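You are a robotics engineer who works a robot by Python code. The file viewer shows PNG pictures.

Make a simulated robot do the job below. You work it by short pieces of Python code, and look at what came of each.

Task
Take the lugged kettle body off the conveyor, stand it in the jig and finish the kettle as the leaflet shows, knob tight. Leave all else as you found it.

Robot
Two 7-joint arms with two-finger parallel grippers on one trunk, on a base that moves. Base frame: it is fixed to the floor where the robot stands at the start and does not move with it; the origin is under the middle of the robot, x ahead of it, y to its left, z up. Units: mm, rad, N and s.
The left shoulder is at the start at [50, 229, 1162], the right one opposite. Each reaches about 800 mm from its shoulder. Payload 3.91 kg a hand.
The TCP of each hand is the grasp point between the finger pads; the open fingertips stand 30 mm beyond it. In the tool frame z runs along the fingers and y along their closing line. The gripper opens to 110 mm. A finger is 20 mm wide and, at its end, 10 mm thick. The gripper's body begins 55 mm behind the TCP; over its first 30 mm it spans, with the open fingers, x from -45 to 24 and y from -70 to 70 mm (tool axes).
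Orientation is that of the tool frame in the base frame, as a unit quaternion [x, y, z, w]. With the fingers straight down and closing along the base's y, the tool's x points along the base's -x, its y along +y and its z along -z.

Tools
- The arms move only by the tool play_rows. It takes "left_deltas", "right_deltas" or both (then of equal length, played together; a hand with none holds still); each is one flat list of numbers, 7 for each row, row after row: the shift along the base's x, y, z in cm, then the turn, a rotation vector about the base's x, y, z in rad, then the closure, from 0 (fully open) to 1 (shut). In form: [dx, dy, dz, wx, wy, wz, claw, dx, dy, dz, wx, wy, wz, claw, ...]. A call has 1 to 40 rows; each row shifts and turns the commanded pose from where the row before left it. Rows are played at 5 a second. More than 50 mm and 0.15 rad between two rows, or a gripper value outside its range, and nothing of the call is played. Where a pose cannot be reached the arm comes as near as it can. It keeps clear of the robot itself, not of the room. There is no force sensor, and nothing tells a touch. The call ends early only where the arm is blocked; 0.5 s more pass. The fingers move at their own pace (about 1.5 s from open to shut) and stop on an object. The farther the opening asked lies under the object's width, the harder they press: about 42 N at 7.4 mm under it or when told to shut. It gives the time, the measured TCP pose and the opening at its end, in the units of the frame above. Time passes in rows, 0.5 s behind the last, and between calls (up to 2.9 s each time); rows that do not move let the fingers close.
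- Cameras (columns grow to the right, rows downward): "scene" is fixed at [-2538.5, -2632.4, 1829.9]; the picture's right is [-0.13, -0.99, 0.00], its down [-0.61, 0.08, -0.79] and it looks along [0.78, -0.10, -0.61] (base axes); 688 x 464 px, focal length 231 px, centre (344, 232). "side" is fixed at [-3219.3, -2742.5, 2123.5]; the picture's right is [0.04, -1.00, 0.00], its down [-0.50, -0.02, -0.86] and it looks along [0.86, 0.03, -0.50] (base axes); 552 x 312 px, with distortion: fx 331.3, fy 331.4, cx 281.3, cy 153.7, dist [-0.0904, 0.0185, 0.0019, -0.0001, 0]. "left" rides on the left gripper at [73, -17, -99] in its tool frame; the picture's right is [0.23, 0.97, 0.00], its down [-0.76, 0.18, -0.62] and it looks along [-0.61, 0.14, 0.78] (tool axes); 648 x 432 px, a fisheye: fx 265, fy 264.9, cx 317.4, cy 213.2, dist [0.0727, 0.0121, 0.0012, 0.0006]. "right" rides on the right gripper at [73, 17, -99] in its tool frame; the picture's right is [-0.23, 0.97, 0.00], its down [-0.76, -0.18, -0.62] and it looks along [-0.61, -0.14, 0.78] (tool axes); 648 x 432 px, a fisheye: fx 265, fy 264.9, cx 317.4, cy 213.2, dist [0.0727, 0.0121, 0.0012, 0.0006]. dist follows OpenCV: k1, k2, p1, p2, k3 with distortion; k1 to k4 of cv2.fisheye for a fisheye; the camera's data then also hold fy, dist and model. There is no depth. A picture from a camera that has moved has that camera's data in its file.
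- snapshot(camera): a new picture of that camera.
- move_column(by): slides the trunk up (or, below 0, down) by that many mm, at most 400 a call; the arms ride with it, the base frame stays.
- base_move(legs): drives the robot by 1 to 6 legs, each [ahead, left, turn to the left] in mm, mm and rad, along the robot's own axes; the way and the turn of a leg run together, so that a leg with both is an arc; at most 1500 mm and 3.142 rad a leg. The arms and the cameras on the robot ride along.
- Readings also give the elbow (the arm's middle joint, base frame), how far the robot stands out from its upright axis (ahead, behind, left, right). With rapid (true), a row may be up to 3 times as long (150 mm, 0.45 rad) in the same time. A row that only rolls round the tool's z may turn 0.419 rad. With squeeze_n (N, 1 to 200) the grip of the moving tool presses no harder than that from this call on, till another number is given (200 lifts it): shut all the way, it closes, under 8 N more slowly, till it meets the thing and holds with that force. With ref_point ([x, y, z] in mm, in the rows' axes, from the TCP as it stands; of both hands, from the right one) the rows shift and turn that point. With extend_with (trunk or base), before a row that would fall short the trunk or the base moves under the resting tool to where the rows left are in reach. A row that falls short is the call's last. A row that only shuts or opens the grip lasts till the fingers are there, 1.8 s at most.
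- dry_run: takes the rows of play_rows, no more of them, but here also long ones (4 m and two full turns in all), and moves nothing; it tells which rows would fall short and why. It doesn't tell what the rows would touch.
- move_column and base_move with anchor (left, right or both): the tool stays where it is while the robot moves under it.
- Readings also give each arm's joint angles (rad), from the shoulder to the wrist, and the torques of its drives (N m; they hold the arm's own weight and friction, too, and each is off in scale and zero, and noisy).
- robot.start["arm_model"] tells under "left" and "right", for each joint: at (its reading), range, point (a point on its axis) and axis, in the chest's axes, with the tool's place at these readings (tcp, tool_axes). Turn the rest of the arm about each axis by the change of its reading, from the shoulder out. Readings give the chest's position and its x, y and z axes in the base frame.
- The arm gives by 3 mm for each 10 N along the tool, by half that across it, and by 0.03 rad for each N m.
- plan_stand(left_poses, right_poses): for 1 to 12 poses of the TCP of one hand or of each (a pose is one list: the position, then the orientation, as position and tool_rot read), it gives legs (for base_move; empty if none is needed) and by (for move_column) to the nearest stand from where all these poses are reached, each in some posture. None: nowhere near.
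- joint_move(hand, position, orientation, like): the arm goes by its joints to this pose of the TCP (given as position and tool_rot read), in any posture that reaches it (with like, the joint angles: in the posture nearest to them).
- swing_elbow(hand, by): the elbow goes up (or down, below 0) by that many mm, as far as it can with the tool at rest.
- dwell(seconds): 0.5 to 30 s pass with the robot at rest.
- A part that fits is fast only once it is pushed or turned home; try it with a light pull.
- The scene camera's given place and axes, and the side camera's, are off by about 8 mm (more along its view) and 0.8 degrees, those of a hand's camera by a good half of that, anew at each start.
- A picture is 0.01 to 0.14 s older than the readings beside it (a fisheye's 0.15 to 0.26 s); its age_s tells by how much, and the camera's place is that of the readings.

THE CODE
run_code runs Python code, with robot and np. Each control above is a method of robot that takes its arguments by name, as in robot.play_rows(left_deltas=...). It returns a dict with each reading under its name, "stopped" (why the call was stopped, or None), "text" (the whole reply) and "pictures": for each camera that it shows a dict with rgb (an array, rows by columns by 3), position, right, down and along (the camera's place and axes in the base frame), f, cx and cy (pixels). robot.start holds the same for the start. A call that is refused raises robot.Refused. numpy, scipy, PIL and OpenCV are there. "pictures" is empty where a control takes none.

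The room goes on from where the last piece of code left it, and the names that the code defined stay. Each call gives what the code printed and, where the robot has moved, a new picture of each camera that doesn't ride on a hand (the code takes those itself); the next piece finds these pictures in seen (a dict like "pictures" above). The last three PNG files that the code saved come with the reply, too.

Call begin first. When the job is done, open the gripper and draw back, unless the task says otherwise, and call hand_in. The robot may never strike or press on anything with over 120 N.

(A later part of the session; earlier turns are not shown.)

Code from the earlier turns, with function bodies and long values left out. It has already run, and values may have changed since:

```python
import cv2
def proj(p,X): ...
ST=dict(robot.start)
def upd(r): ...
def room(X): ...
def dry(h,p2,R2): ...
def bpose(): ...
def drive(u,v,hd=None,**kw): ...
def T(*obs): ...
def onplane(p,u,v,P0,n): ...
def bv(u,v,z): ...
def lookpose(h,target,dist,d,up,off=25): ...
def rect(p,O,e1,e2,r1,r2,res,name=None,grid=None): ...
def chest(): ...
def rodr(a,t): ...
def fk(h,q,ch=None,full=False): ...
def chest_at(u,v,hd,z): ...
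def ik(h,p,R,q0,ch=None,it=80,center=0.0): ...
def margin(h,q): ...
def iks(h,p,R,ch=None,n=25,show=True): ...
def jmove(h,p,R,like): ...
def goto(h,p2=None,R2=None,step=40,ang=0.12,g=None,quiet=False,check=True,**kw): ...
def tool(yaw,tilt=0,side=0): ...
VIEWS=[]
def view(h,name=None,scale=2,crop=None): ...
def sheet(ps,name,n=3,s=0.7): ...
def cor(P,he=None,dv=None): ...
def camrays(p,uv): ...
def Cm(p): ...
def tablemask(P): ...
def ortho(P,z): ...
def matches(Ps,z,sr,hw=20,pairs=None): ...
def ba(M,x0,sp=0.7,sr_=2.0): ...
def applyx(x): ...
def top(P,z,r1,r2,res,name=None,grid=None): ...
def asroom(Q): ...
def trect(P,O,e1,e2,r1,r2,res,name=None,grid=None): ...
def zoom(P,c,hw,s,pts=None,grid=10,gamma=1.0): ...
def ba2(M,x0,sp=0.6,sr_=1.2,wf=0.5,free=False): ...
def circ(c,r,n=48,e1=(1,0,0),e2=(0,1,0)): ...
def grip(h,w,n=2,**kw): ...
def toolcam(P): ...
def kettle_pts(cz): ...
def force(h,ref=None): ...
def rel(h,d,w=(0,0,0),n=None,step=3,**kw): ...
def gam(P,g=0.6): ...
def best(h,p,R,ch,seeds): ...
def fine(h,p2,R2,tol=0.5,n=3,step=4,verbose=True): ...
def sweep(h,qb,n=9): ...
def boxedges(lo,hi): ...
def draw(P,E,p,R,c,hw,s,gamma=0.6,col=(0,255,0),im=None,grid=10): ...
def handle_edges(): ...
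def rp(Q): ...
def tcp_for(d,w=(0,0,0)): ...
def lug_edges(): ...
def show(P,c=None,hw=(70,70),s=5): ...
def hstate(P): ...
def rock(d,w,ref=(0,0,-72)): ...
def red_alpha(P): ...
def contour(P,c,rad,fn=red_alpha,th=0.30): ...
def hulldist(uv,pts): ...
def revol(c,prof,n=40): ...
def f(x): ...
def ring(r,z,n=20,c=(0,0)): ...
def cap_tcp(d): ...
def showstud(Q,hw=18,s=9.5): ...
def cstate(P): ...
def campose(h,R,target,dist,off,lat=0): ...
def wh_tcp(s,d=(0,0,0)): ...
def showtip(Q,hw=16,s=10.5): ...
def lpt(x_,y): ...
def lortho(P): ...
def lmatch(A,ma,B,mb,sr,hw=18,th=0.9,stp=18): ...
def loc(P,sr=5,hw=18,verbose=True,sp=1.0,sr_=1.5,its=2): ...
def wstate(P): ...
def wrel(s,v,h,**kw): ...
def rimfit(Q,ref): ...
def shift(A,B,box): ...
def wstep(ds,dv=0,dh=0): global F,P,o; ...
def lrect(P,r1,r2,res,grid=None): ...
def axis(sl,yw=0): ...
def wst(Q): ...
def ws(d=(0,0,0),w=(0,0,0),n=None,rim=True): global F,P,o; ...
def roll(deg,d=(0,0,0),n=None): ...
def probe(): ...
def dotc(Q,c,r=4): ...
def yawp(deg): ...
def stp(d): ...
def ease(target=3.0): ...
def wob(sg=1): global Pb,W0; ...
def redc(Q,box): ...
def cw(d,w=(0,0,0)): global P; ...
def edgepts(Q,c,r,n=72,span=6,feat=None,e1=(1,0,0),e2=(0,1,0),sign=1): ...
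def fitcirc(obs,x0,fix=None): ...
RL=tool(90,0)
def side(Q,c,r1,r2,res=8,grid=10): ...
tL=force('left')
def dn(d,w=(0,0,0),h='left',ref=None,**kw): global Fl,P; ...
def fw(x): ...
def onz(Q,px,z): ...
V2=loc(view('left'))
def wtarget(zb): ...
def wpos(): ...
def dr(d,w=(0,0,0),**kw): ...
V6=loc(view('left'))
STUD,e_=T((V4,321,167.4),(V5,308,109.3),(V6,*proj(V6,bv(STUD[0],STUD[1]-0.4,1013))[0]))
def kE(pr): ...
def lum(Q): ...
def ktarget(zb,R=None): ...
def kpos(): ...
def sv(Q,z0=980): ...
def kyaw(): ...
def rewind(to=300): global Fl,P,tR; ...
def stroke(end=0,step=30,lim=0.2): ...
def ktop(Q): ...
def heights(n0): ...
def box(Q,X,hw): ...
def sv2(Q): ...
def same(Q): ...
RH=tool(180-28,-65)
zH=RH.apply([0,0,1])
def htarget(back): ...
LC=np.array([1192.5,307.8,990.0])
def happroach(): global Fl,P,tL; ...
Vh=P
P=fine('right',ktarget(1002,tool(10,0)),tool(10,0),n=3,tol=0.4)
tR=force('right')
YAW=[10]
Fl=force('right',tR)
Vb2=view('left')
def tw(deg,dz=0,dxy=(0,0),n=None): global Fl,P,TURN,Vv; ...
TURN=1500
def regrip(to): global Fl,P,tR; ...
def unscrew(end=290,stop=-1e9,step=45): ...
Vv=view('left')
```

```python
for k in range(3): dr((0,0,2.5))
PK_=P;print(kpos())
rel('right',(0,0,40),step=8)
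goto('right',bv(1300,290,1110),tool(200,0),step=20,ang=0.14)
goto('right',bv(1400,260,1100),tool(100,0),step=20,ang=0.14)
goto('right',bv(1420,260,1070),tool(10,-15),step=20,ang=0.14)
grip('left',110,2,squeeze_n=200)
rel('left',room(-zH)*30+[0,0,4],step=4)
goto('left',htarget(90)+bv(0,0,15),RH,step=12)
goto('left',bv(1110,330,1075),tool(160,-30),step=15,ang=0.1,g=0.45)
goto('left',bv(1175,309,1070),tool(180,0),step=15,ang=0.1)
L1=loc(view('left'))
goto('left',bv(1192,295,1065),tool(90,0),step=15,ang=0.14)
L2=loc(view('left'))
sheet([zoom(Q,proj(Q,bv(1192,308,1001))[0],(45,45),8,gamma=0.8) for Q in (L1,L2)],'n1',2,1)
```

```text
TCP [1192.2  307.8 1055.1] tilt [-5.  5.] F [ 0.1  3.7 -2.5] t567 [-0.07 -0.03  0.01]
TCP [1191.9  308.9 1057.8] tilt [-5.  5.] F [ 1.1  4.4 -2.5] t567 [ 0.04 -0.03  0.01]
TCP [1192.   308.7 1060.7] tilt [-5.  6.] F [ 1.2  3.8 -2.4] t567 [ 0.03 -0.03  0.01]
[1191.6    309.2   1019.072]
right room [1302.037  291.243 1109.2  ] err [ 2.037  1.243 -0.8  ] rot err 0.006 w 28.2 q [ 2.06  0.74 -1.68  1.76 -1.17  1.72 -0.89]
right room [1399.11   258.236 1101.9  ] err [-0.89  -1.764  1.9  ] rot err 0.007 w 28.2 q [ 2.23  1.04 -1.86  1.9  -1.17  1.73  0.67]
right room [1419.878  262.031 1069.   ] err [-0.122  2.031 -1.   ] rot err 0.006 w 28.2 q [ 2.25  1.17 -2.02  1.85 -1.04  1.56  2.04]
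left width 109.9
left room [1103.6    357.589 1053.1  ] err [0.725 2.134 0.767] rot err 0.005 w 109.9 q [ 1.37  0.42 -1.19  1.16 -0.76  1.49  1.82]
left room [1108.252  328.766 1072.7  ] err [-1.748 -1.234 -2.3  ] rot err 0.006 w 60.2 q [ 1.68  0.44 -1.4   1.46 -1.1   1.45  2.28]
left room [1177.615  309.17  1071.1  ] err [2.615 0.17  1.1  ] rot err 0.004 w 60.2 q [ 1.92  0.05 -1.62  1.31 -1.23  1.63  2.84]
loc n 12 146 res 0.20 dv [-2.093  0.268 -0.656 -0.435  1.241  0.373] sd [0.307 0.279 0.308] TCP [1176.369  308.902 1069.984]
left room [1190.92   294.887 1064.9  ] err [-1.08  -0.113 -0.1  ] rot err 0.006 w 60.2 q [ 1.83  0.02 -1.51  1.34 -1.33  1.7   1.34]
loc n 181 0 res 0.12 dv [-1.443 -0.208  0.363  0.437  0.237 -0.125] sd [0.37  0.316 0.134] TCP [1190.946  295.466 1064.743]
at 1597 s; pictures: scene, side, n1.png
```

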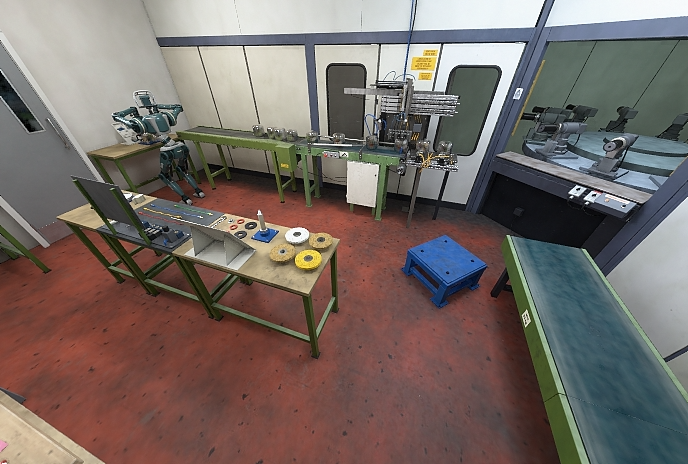

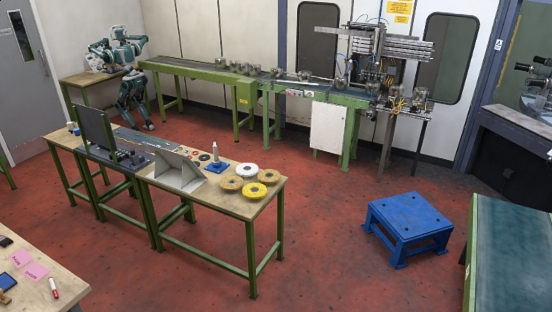

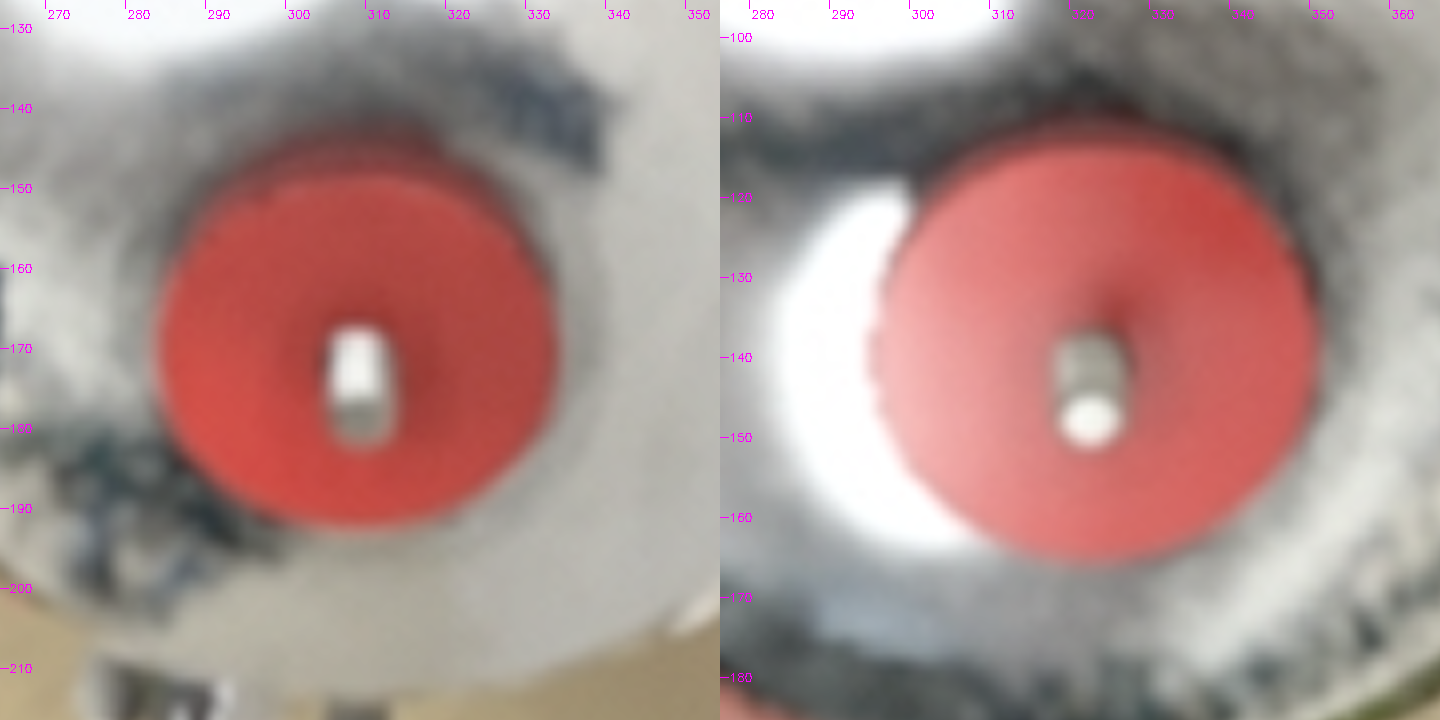

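```python
STUD,e_=T((L1,309.6,179.3),(L2,322.6,148.0));print(STUD,e_)
grip('left',54,2)
goto('left',bv(STUD[0],STUD[1],1048),RL,step=6)
P=fine('left',bv(STUD[0],STUD[1],1040),RL,n=1)
P=fine('left',bv(STUD[0],STUD[1],1024.2),RL,n=3,tol=0.4)
tL=force('left');Pa=P
grip('left',0,2,squeeze_n=6);grip('left',0,2,squeeze_n=200)
W6=loc(view('left'));P=W6;print(force('left',tL));p0=room(P['true'][0])
for k in range(8):
    e=p0[:2]-room(P['true'][0])[:2]
    dn((*np.clip(e*0.5,-0.4,0.4),1.5 if k<2 else 3.8))
    if Fl[2]<-4: print('held');break
sheet([zoom(Q,(317,178),(45,45),7,gamma=0.8) for Q in (Pa,W6,P)],'n1',3,1)
```

```text
[1192.318  308.079 1012.217] [0.5, 0.5]
left width 54.3
left room [1193.445  308.963 1049.9  ] err [1.128 0.884 1.9  ] rot err 0.005 w 54.3 q [ 1.8   0.   -1.53  1.29 -1.36  1.67  1.3 ]
  fine [1193.307  308.399 1048.827] d [-0.99  -0.321 -8.827] w [2.259 1.699 1.847] dv [ 0.1  0.3  0.8  0.5 -0.3  0.5]
  fine [1192.161  307.954 1039.113] d [0.156 0.125 0.887] w [-4.265 -0.606  2.225] dv [ 0.3  0.6 -0.6  1.6  0.6  1.4]
  fine [1192.048  308.054 1039.285] d [  0.269   0.024 -15.085] w [-4.461 -0.298  1.868] dv [ 0.2  0.7 -0.5  1.5  0.4  1.6]
  fine [1192.392  307.744 1024.115] d [-0.075  0.335  0.085] w [-5.68  -0.901  1.752] dv [ 0.1 -1.4  0.5 -0.6 -0.6  0.6]
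  fine [1192.37   308.363 1024.213] d [-0.053 -0.284 -0.013] w [ 6.477 -6.465  1.686] dv [-0.5  0.5  1.2  0.6 -0.2  2.4]
  fine [1191.356  307.736 1024.148] d [0.962 0.342 0.052] w [3.031 2.52  1.997] dv [-0.3  0.7 -0.2  0.7  0.1 -0.9]
left width 36.9
left width 36.2
loc n 163 0 res 0.14 dv [-0.423  0.677 -0.213  0.818  0.325 -0.643] sd [0.336 0.275 0.125] TCP [1191.486  307.849 1024.091]
[-1.  -0.7  0. ]
TCP [1191.7  308.1 1025.4] tilt [ 3. -3.] F [-1.  -0.6 -1.4] t567 [ 0.   -0.03  0.02]
TCP [1191.5  308.1 1027.8] tilt [ 3. -4.] F [-1.  -0.7 -0.8] t567 [ 0.02 -0.04 -0.02]
TCP [1191.9  308.  1031.6] tilt [ 2. -3.] F [-1.4 -1.3 -1.5] t567 [ 0.02 -0.01  0.  ]
TCP [1190.7  308.5 1035.1] tilt [ 4. -4.] F [ 1.7 -0.6 -0.9] t567 [-0.2   0.25  0.  ]
TCP [1191.4  308.3 1038.9] tilt [ 3. -2.] F [-0.6 -1.1 -0.8] t567 [-0.02  0.01  0.  ]
TCP [1191.9  307.4 1043.1] tilt [ 3. -2.] F [-1.1 -1.1 -1.4] t567 [ 0.   -0.01  0.  ]
TCP [1192.4  307.9 1046.8] tilt [ 2. -3.] F [ 0.8  0.2 -0.1] t567 [-0.01 -0.04 -0.03]
TCP [1191.9  308.1 1051.2] tilt [ 3. -3.] F [-0.8 -1.4 -0.9] t567 [ 0.01 -0.04  0.02]
at 1618 s; pictures: scene, side, n1.png
```

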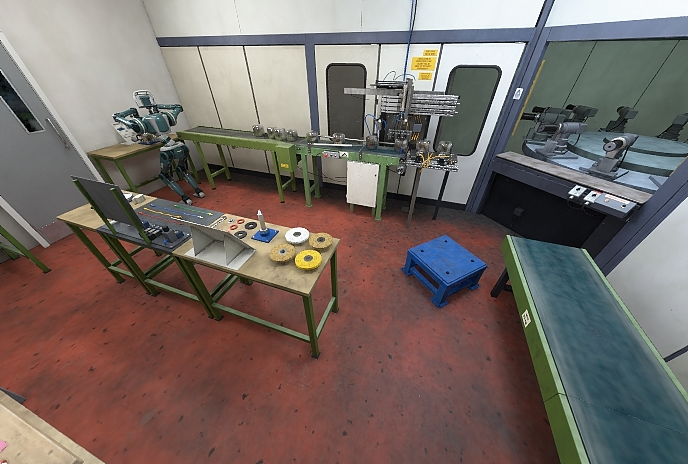

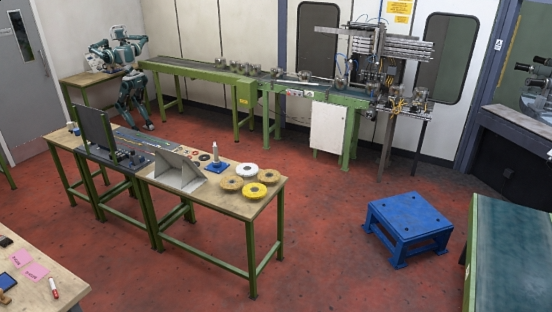

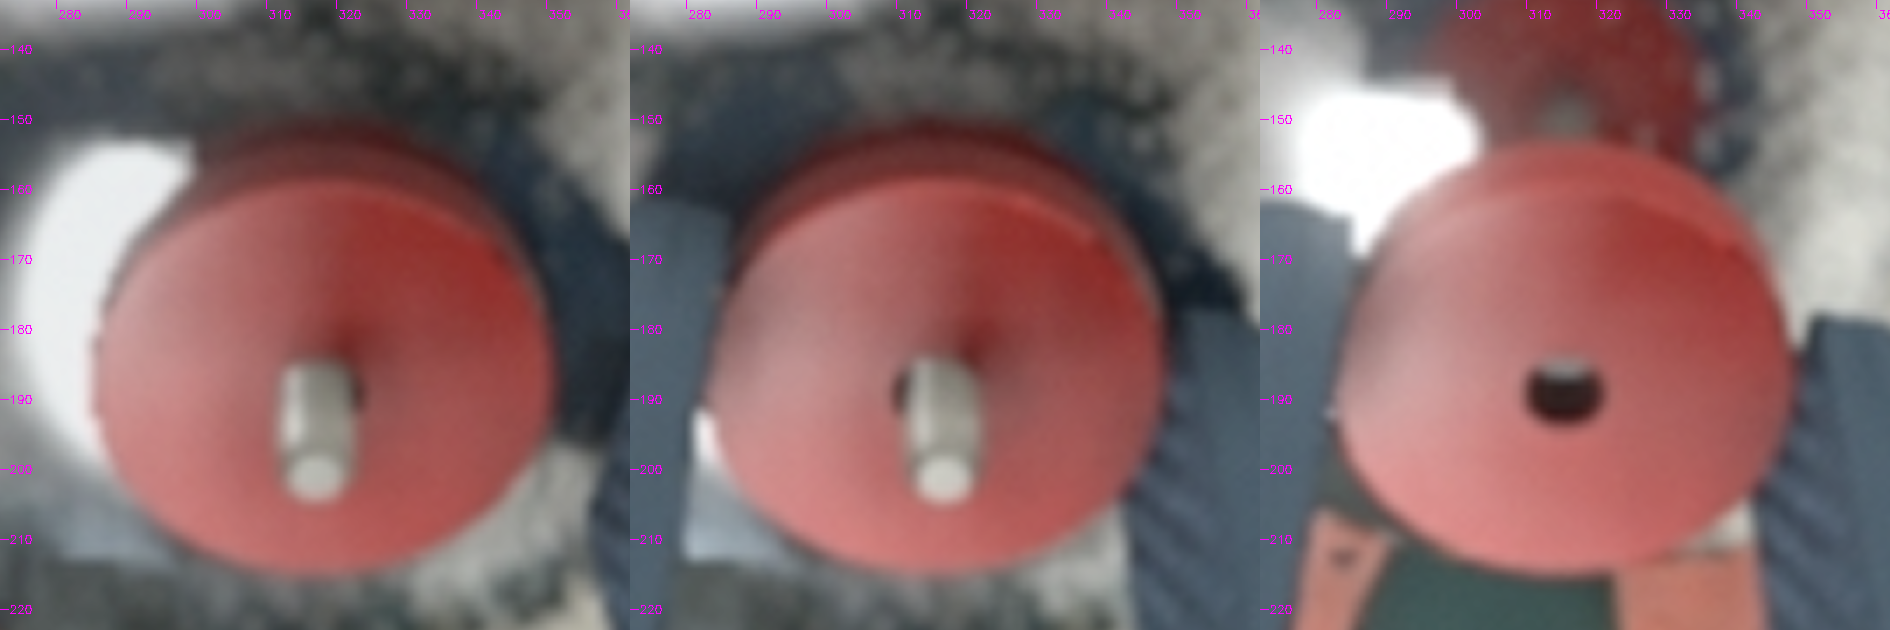

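```python
WB=np.array([900,330.])
goto('left',bv(1150,310,1075),RL,step=15)
goto('left',bv(*WB,1060),RL,step=25)
goto('left',bv(*WB,875),RL,step=20)
P=fine('left',bv(*WB,860),RL,n=2)
rel('left',(0,0,-1.5),n=1);tL=force('left')
for k in range(8):
    dn((0,0,-1.3))
    if Fl[2]>2: break
Pw=P
grip('left',54,2)
rel('left',(0,0,25),step=5)
W7=loc(view('left'))
goto('left',bv(*WB,1070),RL,step=25,g=1-26/110)
goto('left',bv(1192,295,1065),RL,step=25)
L2=loc(view('left'))
sheet([zoom(Q,c_,(45,45),7,gamma=0.8) for Q,c_ in ((Pw,(317,178)),(W7,(317,160)),(L2,proj(L2,bv(1192,308,1005))[0]))],'n1',3,1)
```

```text
left room [1149.397  309.614 1074.3  ] err [-0.603 -0.386 -0.7  ] rot err 0.008 w 36.2 q [ 1.83  0.13 -1.5   1.39 -1.33  1.72  1.29]
left room [ 901.462  329.634 1058.4  ] err [ 1.462 -0.366 -1.6  ] rot err 0.007 w 36.2 q [ 1.78  0.8  -1.5   1.68 -1.4   1.78  0.91]
left room [899.589 330.716 878.3  ] err [-0.411  0.716  3.3  ] rot err 0.009 w 36.2 q [ 1.48  0.83 -1.66  1.73 -1.66  1.42  0.91]
  fine [899.245 330.343 877.164] d [  0.755  -0.343 -17.164] w [-6.92   1.149  2.927] dv [ 0.8 -0.4 -0.2 -0.5 -0.2 -1.8]
  fine [900.43  329.14  859.995] d [-0.43   0.86   0.005] w [1.803 4.203 2.554] dv [ 0.2 -0.4  1.   0.  -0.1 -0.5]
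  fine [900.234 330.294 859.994] d [-0.234 -0.294  0.006] w [ 4.038 -3.527  2.224] dv [ 0.9 -0.1  0.5  0.5  1.2 -0. ]
TCP [900.3 330.2 857.8] tilt [-4. -5.] F [ 0.3 -0.6  0.3] t567 [ 0.09  0.08 -0.02]
TCP [900.  331.1 856.7] tilt [-4. -5.] F [0.2 0.  0.1] t567 [0.12 0.09 0.  ]
TCP [900.  331.1 855.6] tilt [-4. -5.] F [ 0.2 -0.2  0. ] t567 [ 0.11  0.08 -0.03]
TCP [900.  331.1 853.5] tilt [-3. -5.] F [ 0.   0.3 -0.1] t567 [ 0.14  0.08 -0.04]
TCP [900.1 331.1 852.4] tilt [-4. -5.] F [ 0.1 -0.2  0.2] t567 [0.11 0.08 0.  ]
TCP [900.2 331.1 851.8] tilt [-2. -5.] F [ 0.3 -0.7  3.6] t567 [ 0.1  -0.08 -0.01]
left width 54.4
loc n 125 0 res 0.27 dv [ 0.632  0.575  1.299 -0.206 -0.944 -1.114] sd [0.114 0.103 0.101] TCP [899.821 330.939 876.808]
left room [ 900.524  329.727 1070.   ] err [ 0.524 -0.273  0.   ] rot err 0.007 w 26.0 q [ 1.78  0.79 -1.47  1.66 -1.4   1.81  0.9 ]
left room [1193.505  292.818 1063.7  ] err [ 1.505 -2.182 -1.3  ] rot err 0.005 w 26.0 q [ 1.79  0.01 -1.47  1.34 -1.39  1.72  1.35]
loc n 163 0 res 0.12 dv [ 0.605  0.483  0.563  0.793 -0.434  0.093] sd [0.381 0.321 0.146] TCP [1193.105  294.668 1064.939]
at 1642 s; pictures: scene, side, n1.png
```

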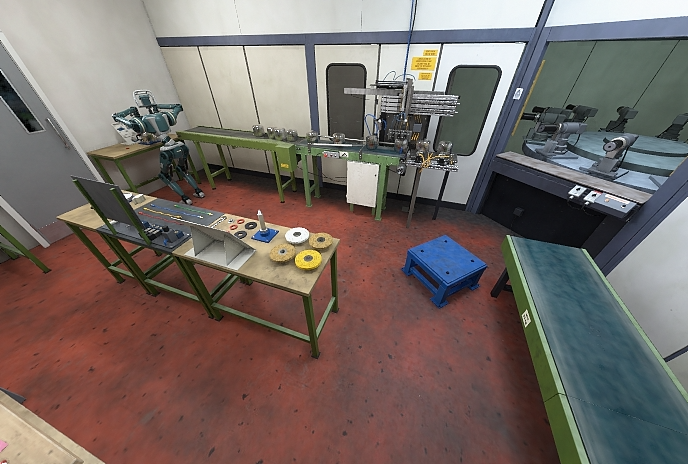

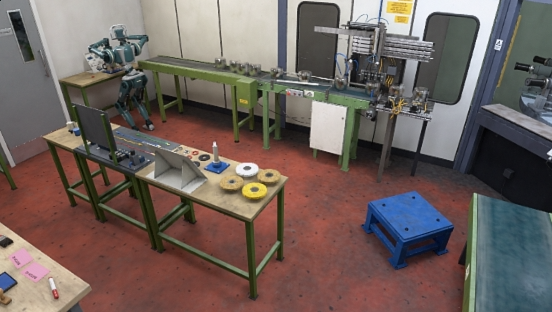

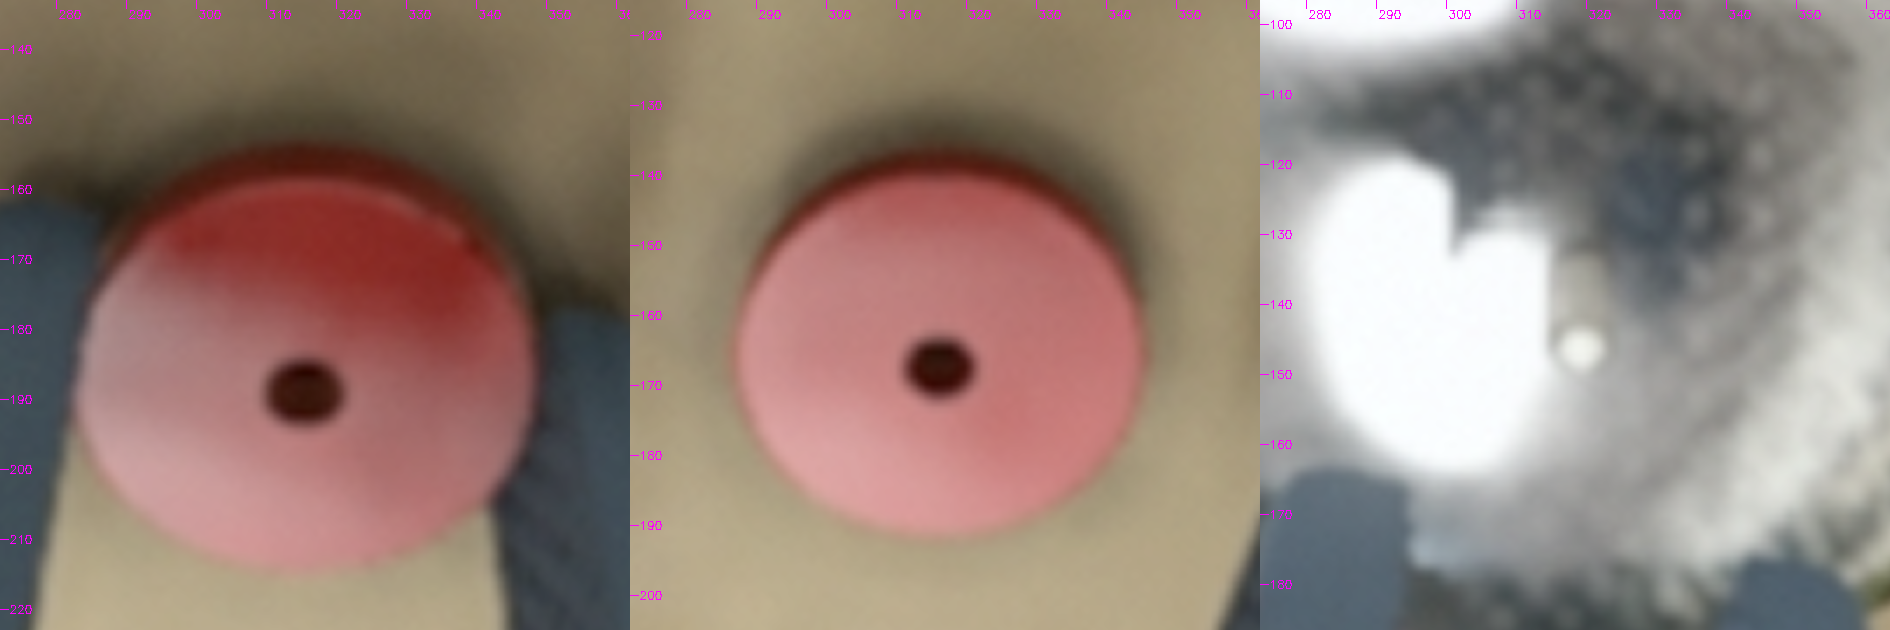

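```python
st_=onz(L2,(319.3,146.3),1012.2);print(st_)
goto('left',bv(st_[0],st_[1],1050),RL,step=6)
P=fine('left',bv(st_[0],st_[1],1045),RL,n=1)
P=fine('left',bv(st_[0],st_[1],1023.6),RL,n=3,tol=0.4)
tL=force('left')
grip('left',0,2,squeeze_n=6);grip('left',0,2,squeeze_n=200)
Q6=loc(view('left'));P=Q6;p0=room(P['true'][0])
for k in range(5):
    e=p0[:2]-room(P['true'][0])[:2]
    dn((*np.clip(e*0.5,-0.4,0.4),1.5 if k<2 else 3.8))
    if Fl[2]<-4: print('held');break
else:
    rel('left',(0,0,40),step=6)
    goto('left',bv(1100,305,1085),RL,step=15)
    goto('left',bv(930,330,1080),RL,step=20)
    Q7=loc(view('left'))
    goto('right',bv(1300,290,1085),tool(5,0),step=20)
    goto('right',bv(1160,309,1065),tool(5,0),step=20)
    K1=loc(view('right'))
    goto('right',bv(1192,282,1065),tool(90,0),step=20,ang=0.15)
    K2=loc(view('right'))
    sheet([top(Q,982.3,(1120,1260),(240,380),6,grid=10) for Q in (K1,K2)],'k1',2,1)
```

```text
[1192.534  307.911 1012.2  ]
left room [1192.743  311.963 1051.6  ] err [0.21  4.052 1.6  ] rot err 0.005 w 26.0 q [ 1.76  0.   -1.49  1.29 -1.41  1.7   1.3 ]
  fine [1191.956  310.756 1051.207] d [ 0.578 -2.845 -6.207] w [-5.693  0.034  0.545] dv [-0.4 -0.5  1.6  0.  -0.1 -0.3]
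  fine [1192.627  307.834 1045.328] d [-0.093  0.077 -0.328] w [ 6.689 -5.225  0.771] dv [-0.1 -0.4  0.3  0.5  0.2 -0.3]
  fine [1192.492  307.998 1045.508] d [  0.042  -0.087 -21.908] w [ 6.326 -4.964  0.567] dv [-0.  -0.2  0.3  0.4 -0.1 -0.3]
  fine [1192.853  307.222 1022.274] d [-0.319  0.689  1.326] w [ 2.652  2.87  -7.974] dv [ 0.   0.3  0.2  0.2 -0.1  0.5]
  fine [1192.759  308.109 1023.314] d [-0.225 -0.198  0.286] w [-5.404 -0.057  1.092] dv [-0.8  1.3  0.8  0.8  0.1  1.6]
  fine [1192.776  308.281 1024.538] d [-0.242 -0.37  -0.938] w [3.442 3.157 1.223] dv [-0.5 -0.2  0.5  0.4 -0.2  0.1]
left width 5.4
left width 4.1
loc n 146 0 res 0.11 dv [-0.592 -0.031  0.362  0.273 -0.227  0.308] sd [0.338 0.285 0.142] TCP [1192.533  308.393 1024.372]
TCP [1192.3  308.8 1024.4] tilt [ 2. -4.] F [ 0.2 -1.4 -2.4] t567 [-0.24 -0.03 -0.02]
TCP [1192.4  309.7 1025.8] tilt [ 3. -4.] F [-0.4  0.1 -7. ] t567 [0.   0.04 0.  ]
held
at 1655 s; pictures: scene, side
```

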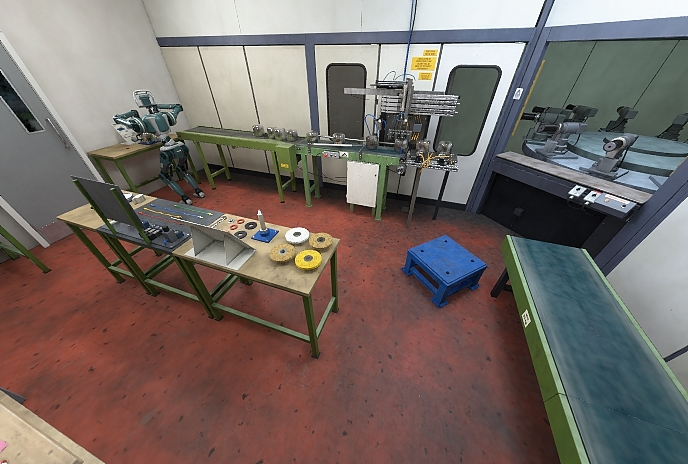

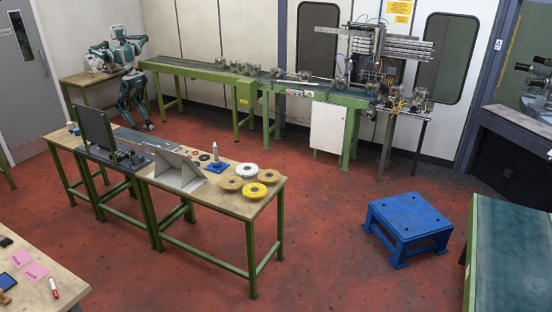

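```python
Sa=loc(view('right'));Pa=P
dn((0,-0.4,-1.5));dn((0,-0.3,-1.5))
Sb=loc(view('right'))
bxs={'whistle':box(Sb,(1330,309,985),(14,14)),'lid':box(Sb,(1235,309,986),(25,10)),'plate':box(Sb,(1300,240,832),(20,15))}
print(bxs,{k_:shift(Sb,Sa,b_) for k_,b_ in bxs.items()})
print('left cam: cap',shift(P,Pa,box(P,(1103,309,958),(14,14))),'whistle',shift(P,Pa,box(P,(1330,309,985),(14,14))),'post',shift(P,Pa,box(P,(1128,372,865),(14,14))),'stud',shift(P,Pa,(308,190,324,210)))
sheet([Sa,Sb,Pa,P],'k1',2,1.3)
```

```text
loc n 109 90 res 0.16 dv [-0.172  0.402  0.713 -1.76  -1.417 -0.536] sd [0.302 0.241 0.289] TCP [1419.313  261.647 1068.212]
TCP [1192.2  308.4 1024.5] tilt [ 3. -4.] F [ 0.9  0.  -5.6] t567 [ 0.2   0.01 -0.04]
TCP [1192.4  308.2 1024.5] tilt [ 1. -3.] F [-0.8  1.1 -3. ] t567 [ 0.48 -0.04 -0.04]
loc n 110 89 res 0.15 dv [-0.117  0.383  0.671 -1.669 -1.418 -0.488] sd [0.302 0.241 0.289] TCP [1419.282  261.619 1068.17 ]
{'whistle': (251, 187, 279, 215), 'lid': (255, 241, 305, 261), 'plate': (307, 110, 347, 140)} {'whistle': (array([-0.5 ,  0.33]), 0.98), 'lid': (array([-0.33,  1.17]), 0.99), 'plate': (array([0., 0.]), 1.0)}
left cam: cap (array([0., 0.]), 1.0) whistle (array([0., 0.]), 1.0) post (array([-0.17,  1.5 ]), 1.0) stud (array([0., 0.]), 1.0)
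at 1658 s; pictures: scene, side, k1.png
```

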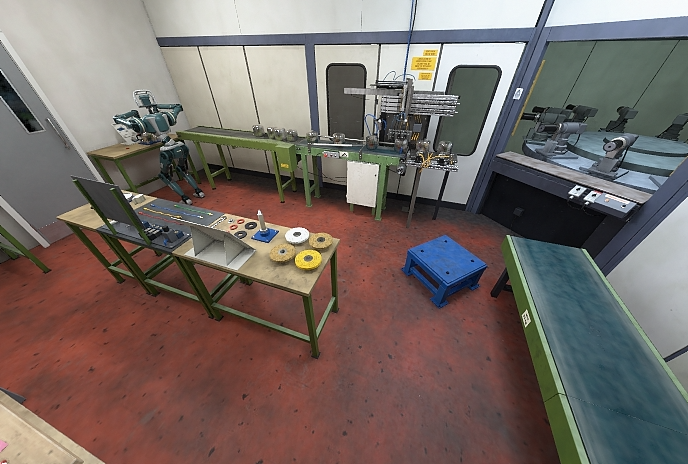

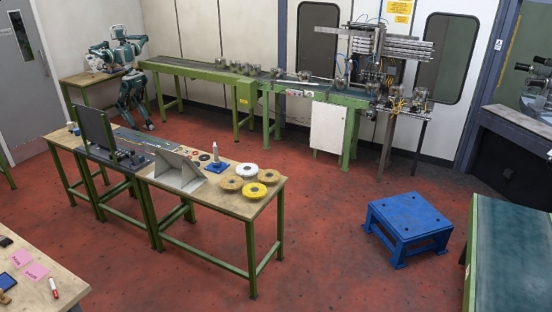

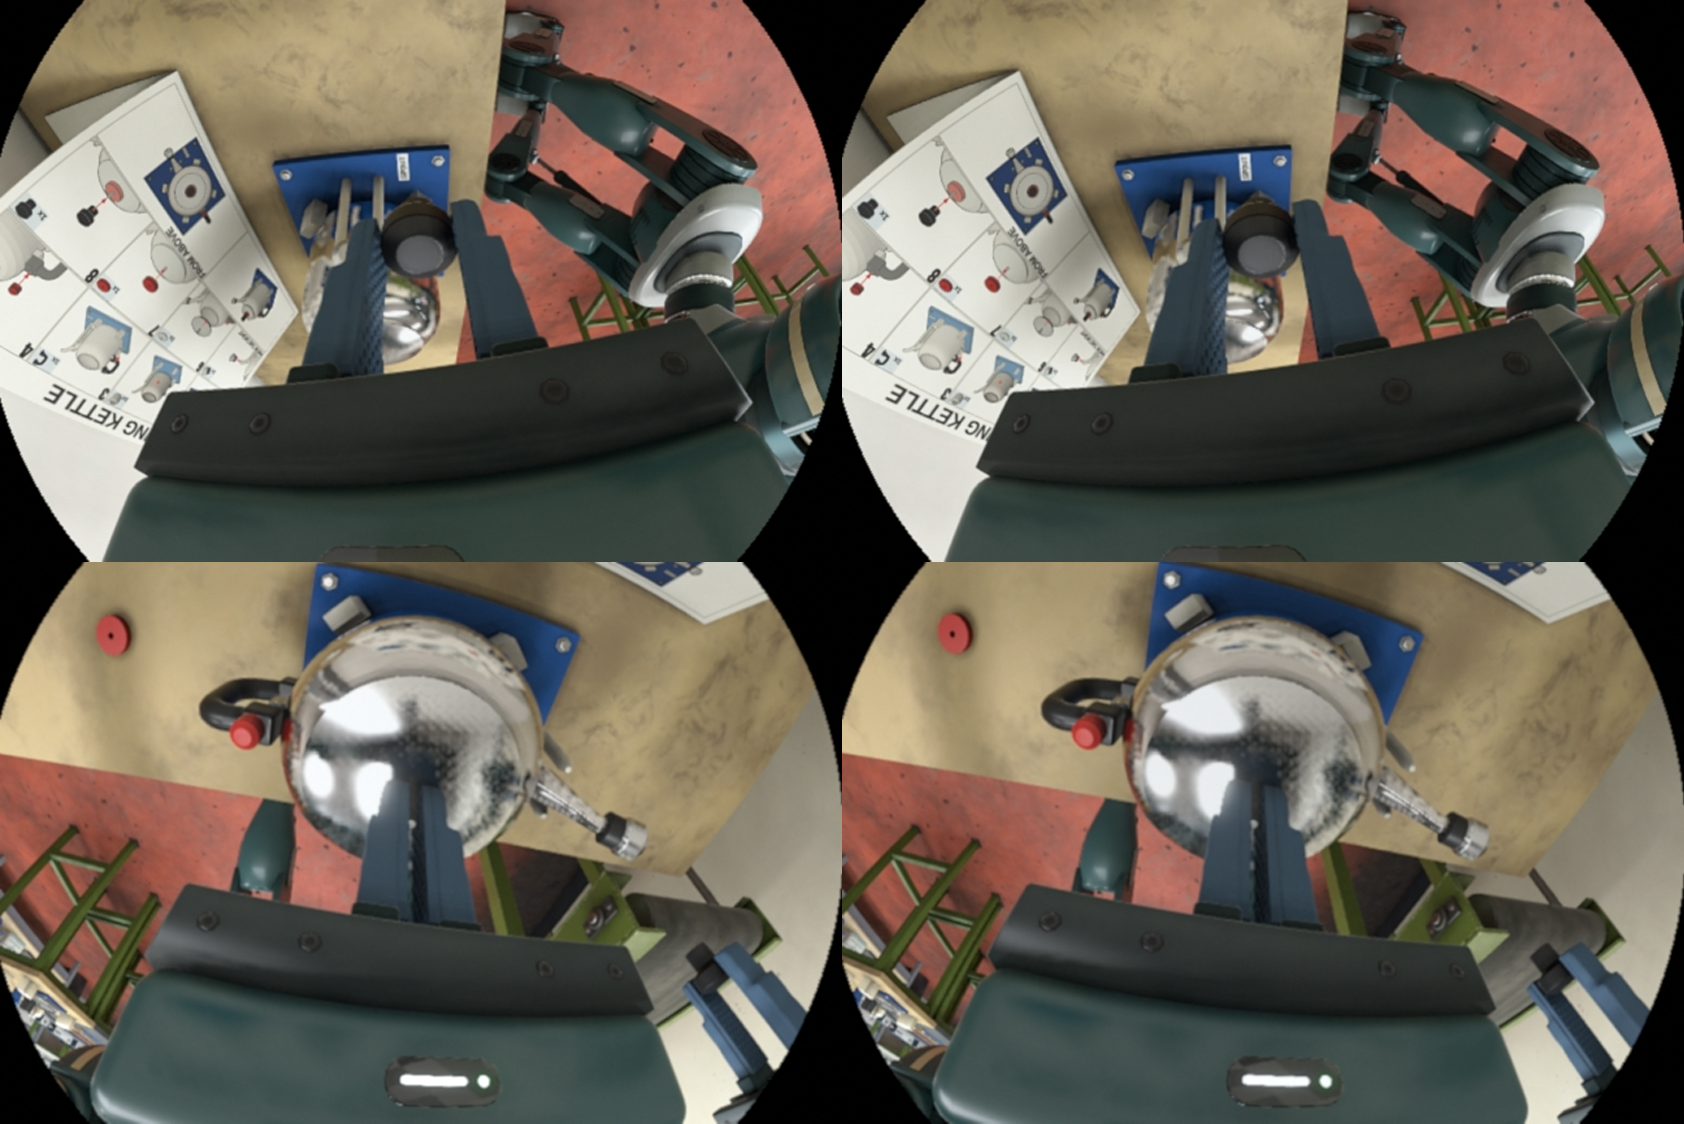

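```python
idx=[i for i,Q in enumerate(VIEWS) if Q['hand']=='left' and np.linalg.norm(room(Q['tcp'][0])-[1028,304,1028])<8];print(idx[:8],idx[-14:])
Bf=V6;Af=loc(VIEWS[idx[-1]]);B2=loc(VIEWS[735]);B3=loc(VIEWS[739])
def rs(Q,u0): return rect(Q,(u0,308,0),(0,-1,0),(0,0,1),(-80,80),(900,1020),6,None,None)
for nm,Q in (('1485',B2),('1505',B3),('after',Af)):
    out={}
    for k_,(u0,v0,z0,hw,hh) in {'washer':(1191,0,998,22,5),'lidedgeR':(1191,47,982,8,4),'lidedgeL':(1191,-47,980,8,5),'neckhl':(1143,-6,976,8,4),'cap':(1103,-1,957,12,9),'bow':(1050,0,915,14,12),'shoulderR':(1191,66,955,10,12),'post':(1135,-58,905,1,1)}.items():
        if k_=='post': continue
        f_=lambda Q_,m: cv2.cvtColor(rect(Q_,(u0,308,0),(0,-1,0),(0,0,1),(v0-hw-m,v0+hw+m),(z0-hh-m,z0+hh+m),10),cv2.COLOR_RGB2GRAY).astype(np.float32)
        s=cv2.matchTemplate(f_(Q,4),f_(Bf,0),cv2.TM_CCOEFF_NORMED);_,mx,_,l=cv2.minMaxLoc(s);out[k_]=(round(l[0]/10-4,1),round(4-l[1]/10,1),round(mx,2))
    print(nm,out)
sheet([rs(Bf,1191),rs(Af,1191)],'k1',2,1)
```

```text
[460, 466, 475, 490, 538, 553, 559, 573] [731, 733, 735, 737, 739, 741, 743, 745, 747, 749, 751, 753, 755, 758]
loc n 0 99 res 0.17 dv [-0.333  0.305  0.155 -1.266 -0.269  1.079] sd [0.353 0.312 0.342] TCP [1027.855  303.937 1028.022]
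loc n 0 98 res 0.17 dv [-0.357  0.327  0.128 -1.272 -0.235  1.089] sd [0.353 0.312 0.342] TCP [1027.735  304.127 1027.899]
loc n 0 99 res 0.15 dv [-0.306  0.285  0.143 -1.277 -0.271  1.121] sd [0.354 0.311 0.343] TCP [1027.933  303.843 1028.099]
1485 {'washer': (1.0, -0.6, 0.68), 'lidedgeR': (0.6, 0.7, 0.98), 'lidedgeL': (2.9, 0.9, 0.9), 'neckhl': (0.9, 0.7, 0.93), 'cap': (-0.5, 1.1, 0.94), 'bow': (-0.7, 2.0, 0.96), 'shoulderR': (0.3, -0.2, 0.95)}
1505 {'washer': (1.8, -1.3, 0.69), 'lidedgeR': (0.5, -0.1, 0.99), 'lidedgeL': (4.0, 0.5, 0.84), 'neckhl': (0.9, 0.5, 0.9), 'cap': (-0.5, 0.9, 0.92), 'bow': (-0.7, 2.0, 0.95), 'shoulderR': (0.3, -0.3, 0.95)}
after {'washer': (1.6, -1.7, 0.74), 'lidedgeR': (0.4, 0.0, 0.99), 'lidedgeL': (2.3, 0.4, 0.89), 'neckhl': (0.7, 0.5, 0.94), 'cap': (-0.3, 0.9, 0.93), 'bow': (-0.5, 1.9, 0.95), 'shoulderR': (0.5, -0.8, 0.96)}
at 1658 s; pictures: k1.png
```

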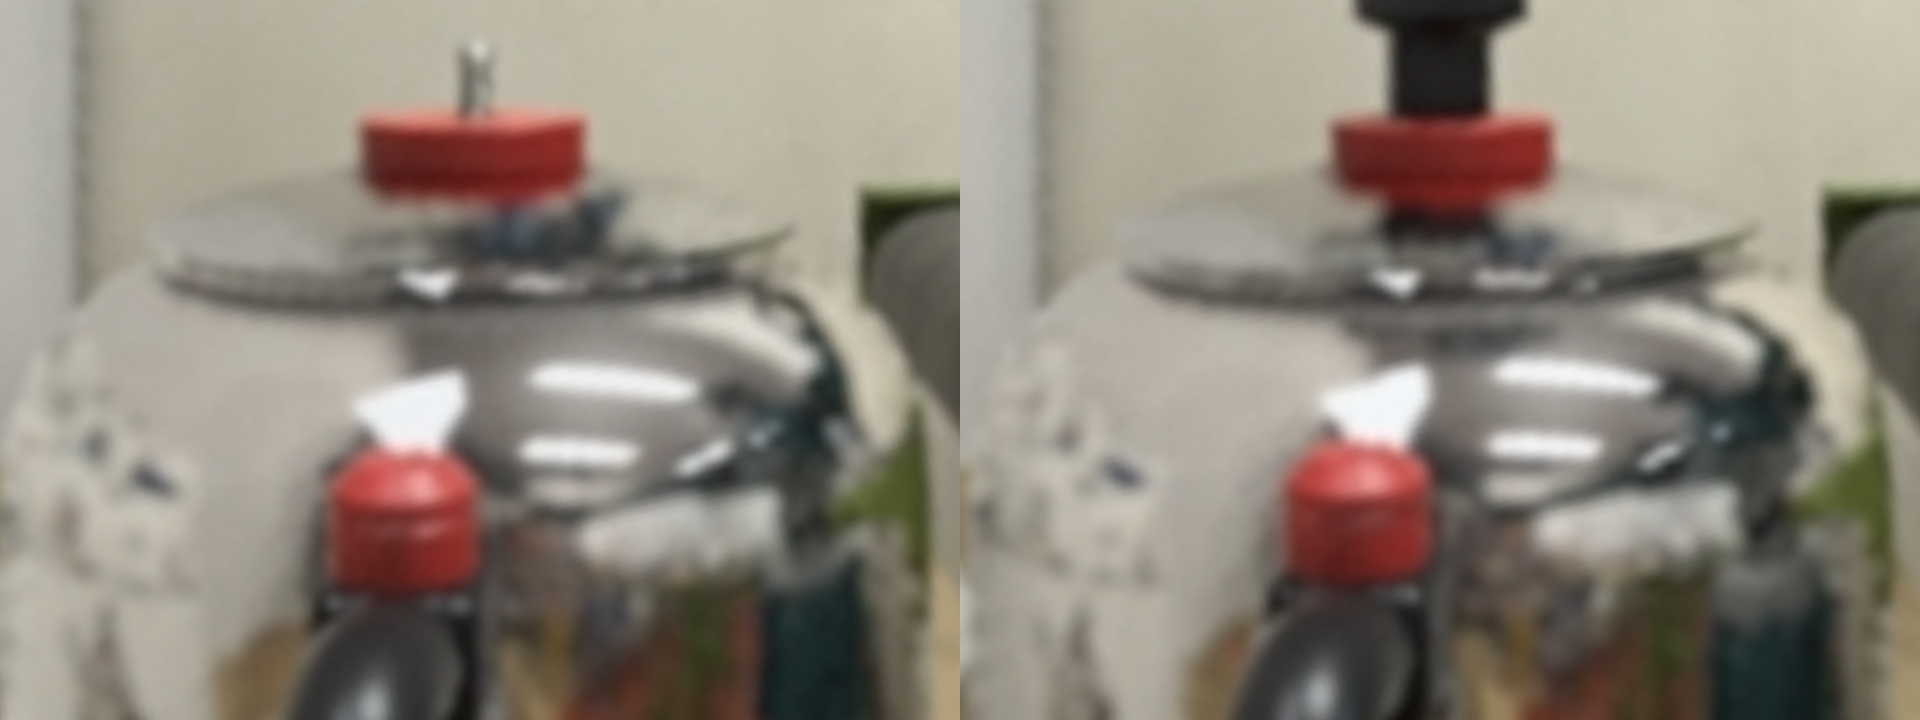

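```python
for k in range(14):
    dn((0,0,-1.5))
    if Fl[2]>18: break
upd(robot.dwell(seconds=1.0))
for k in range(8):
    if Fl[2]<3: break
    dn((0,0,float(np.clip((Fl[2]-1)*0.22,0.7,2.5))))
grip('left',30,3)
rel('left',(0,0,35),step=6)
L1=loc(view('left'))
goto('left',bv(1100,305,1075),tool(150,-10),step=20,ang=0.12)
goto('left',bv(1010,304,1050),tool(180,-35),step=20,ang=0.12,g=0.0)
P=fine('left',*Af['true'],n=2,tol=0.5) if goto('left',*Af['true'],step=12,ang=0.1) else None
Nw=P
def cmpv(A,Q):
    out={}
    for k_,(u0,v0,z0,hw,hh) in {'lidedgeR':(1191,47,982,8,4),'lidedgeL':(1191,-47,980,8,5),'neckhl':(1143,-6,976,8,4),'cap':(1103,-1,957,12,9),'bow':(1050,0,915,14,12),'shoulderR':(1191,66,955,10,12)}.items():
        f_=lambda Q_,m: cv2.cvtColor(rect(Q_,(u0,308,0),(0,-1,0),(0,0,1),(v0-hw-m,v0+hw+m),(z0-hh-m,z0+hh+m),10),cv2.COLOR_RGB2GRAY).astype(np.float32)
        s=cv2.matchTemplate(f_(Q,4),f_(A,0),cv2.TM_CCOEFF_NORMED);_,mx,_,l=cv2.minMaxLoc(s);out[k_]=(round(l[0]/10-4,1),round(4-l[1]/10,1),round(mx,2))
    return out
print('vs latched',cmpv(B2,Nw));print('vs dropped',cmpv(Af,Nw))
sheet([sv(Q,975) for Q in (V2,Nw)],'k1',2,1)
```

```text
TCP [1191.8  307.2 1024.6] tilt [ 3. -1.] F [-0.2  1.   0.6] t567 [ 0.69  0.16 -0.05]
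TCP [1191.8  307.8 1024.4] tilt [ 3. -4.] F [-0.6  0.8  6.4] t567 [ 0.57  0.09 -0.03]
TCP [1191.9  307.7 1024.4] tilt [ 3. -3.] F [-1.4  2.2  9.2] t567 [ 0.83 -0.07 -0.01]
TCP [1191.9  307.7 1024.4] tilt [ 3. -3.] F [-1.4  2.1 13.6] t567 [ 0.9  -0.1   0.01]
TCP [1191.8  307.7 1024.4] tilt [ 4. -2.] F [-1.2  2.4 16.2] t567 [ 0.93 -0.11 -0.03]
TCP [1192.   307.7 1024.3] tilt [4. 1.] F [-1.   2.7 20.5] t567 [ 0.98 -0.16 -0.04]
TCP [1192.1  307.7 1024.3] tilt [3. 1.] F [-0.5  3.1 13.7] t567 [ 0.84 -0.05  0.01]
TCP [1192.1  307.7 1024.4] tilt [2. 1.] F [-0.6  2.8  6.4] t567 [ 0.79 -0.17  0.01]
TCP [1192.   307.7 1024.3] tilt [2. 1.] F [-0.7  2.3  3.5] t567 [ 0.94 -0.01 -0.06]
TCP [1192.   307.7 1024.4] tilt [2. 1.] F [0.3 3.2 2.1] t567 [ 0.96 -0.02 -0.05]
left width 29.9
loc n 158 0 res 0.11 dv [-0.586 -0.035  0.883  0.353  0.644  0.45 ] sd [0.369 0.319 0.149] TCP [1192.453  307.358 1056.651]
left room [1101.335  303.039 1076.2  ] err [ 1.335 -1.961  1.2  ] rot err 0.002 w 29.9 q [ 1.78  0.35 -1.45  1.53 -1.24  1.65  2.28]
left room [1009.752  304.625 1050.3  ] err [-0.248  0.625  0.3  ] rot err 0.003 w 110.0 q [ 1.6   0.87 -1.38  1.83 -1.16  1.26  2.52]
left room [1027.189  303.65  1027.9  ] err [-0.665 -0.288 -0.122] rot err 0.008 w 110.0 q [ 1.34  0.95 -1.28  1.86 -0.99  0.97  2.29]
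  fine [1028.087  304.356 1027.723] d [-0.232 -0.419  0.299] w [ 1.389  7.691 -3.662] dv [ 1.2 -0.1 -1.5 -1.7  0.6 -0.3]
  fine [1027.834  303.775 1027.895] d [0.021 0.162 0.128] w [ 4.004 -0.791  6.195] dv [ 0.1  1.2 -0.8 -1.2  0.5  0.8]
  fine [1028.095  303.579 1027.361] d [-0.24   0.359  0.661] w [-4.466 -4.337 -3.784] dv [ 1.1  0.   0.7 -1.4 -0.7  0.1]
vs latched {'lidedgeR': (0.6, -0.5, 0.96), 'lidedgeL': (-2.8, -1.4, 0.9), 'neckhl': (0.5, -0.3, 0.92), 'cap': (1.6, -0.2, 0.96), 'bow': (1.6, -0.3, 0.98), 'shoulderR': (1.0, 0.2, 0.95)}
vs dropped {'lidedgeR': (1.2, 0.4, 0.95), 'lidedgeL': (0.9, -0.5, 0.91), 'neckhl': (0.7, -0.1, 0.95), 'cap': (1.4, -0.1, 0.97), 'bow': (1.5, -0.1, 0.98), 'shoulderR': (0.9, 0.4, 0.95)}
at 1680 s; pictures: scene, side, k1.png
```

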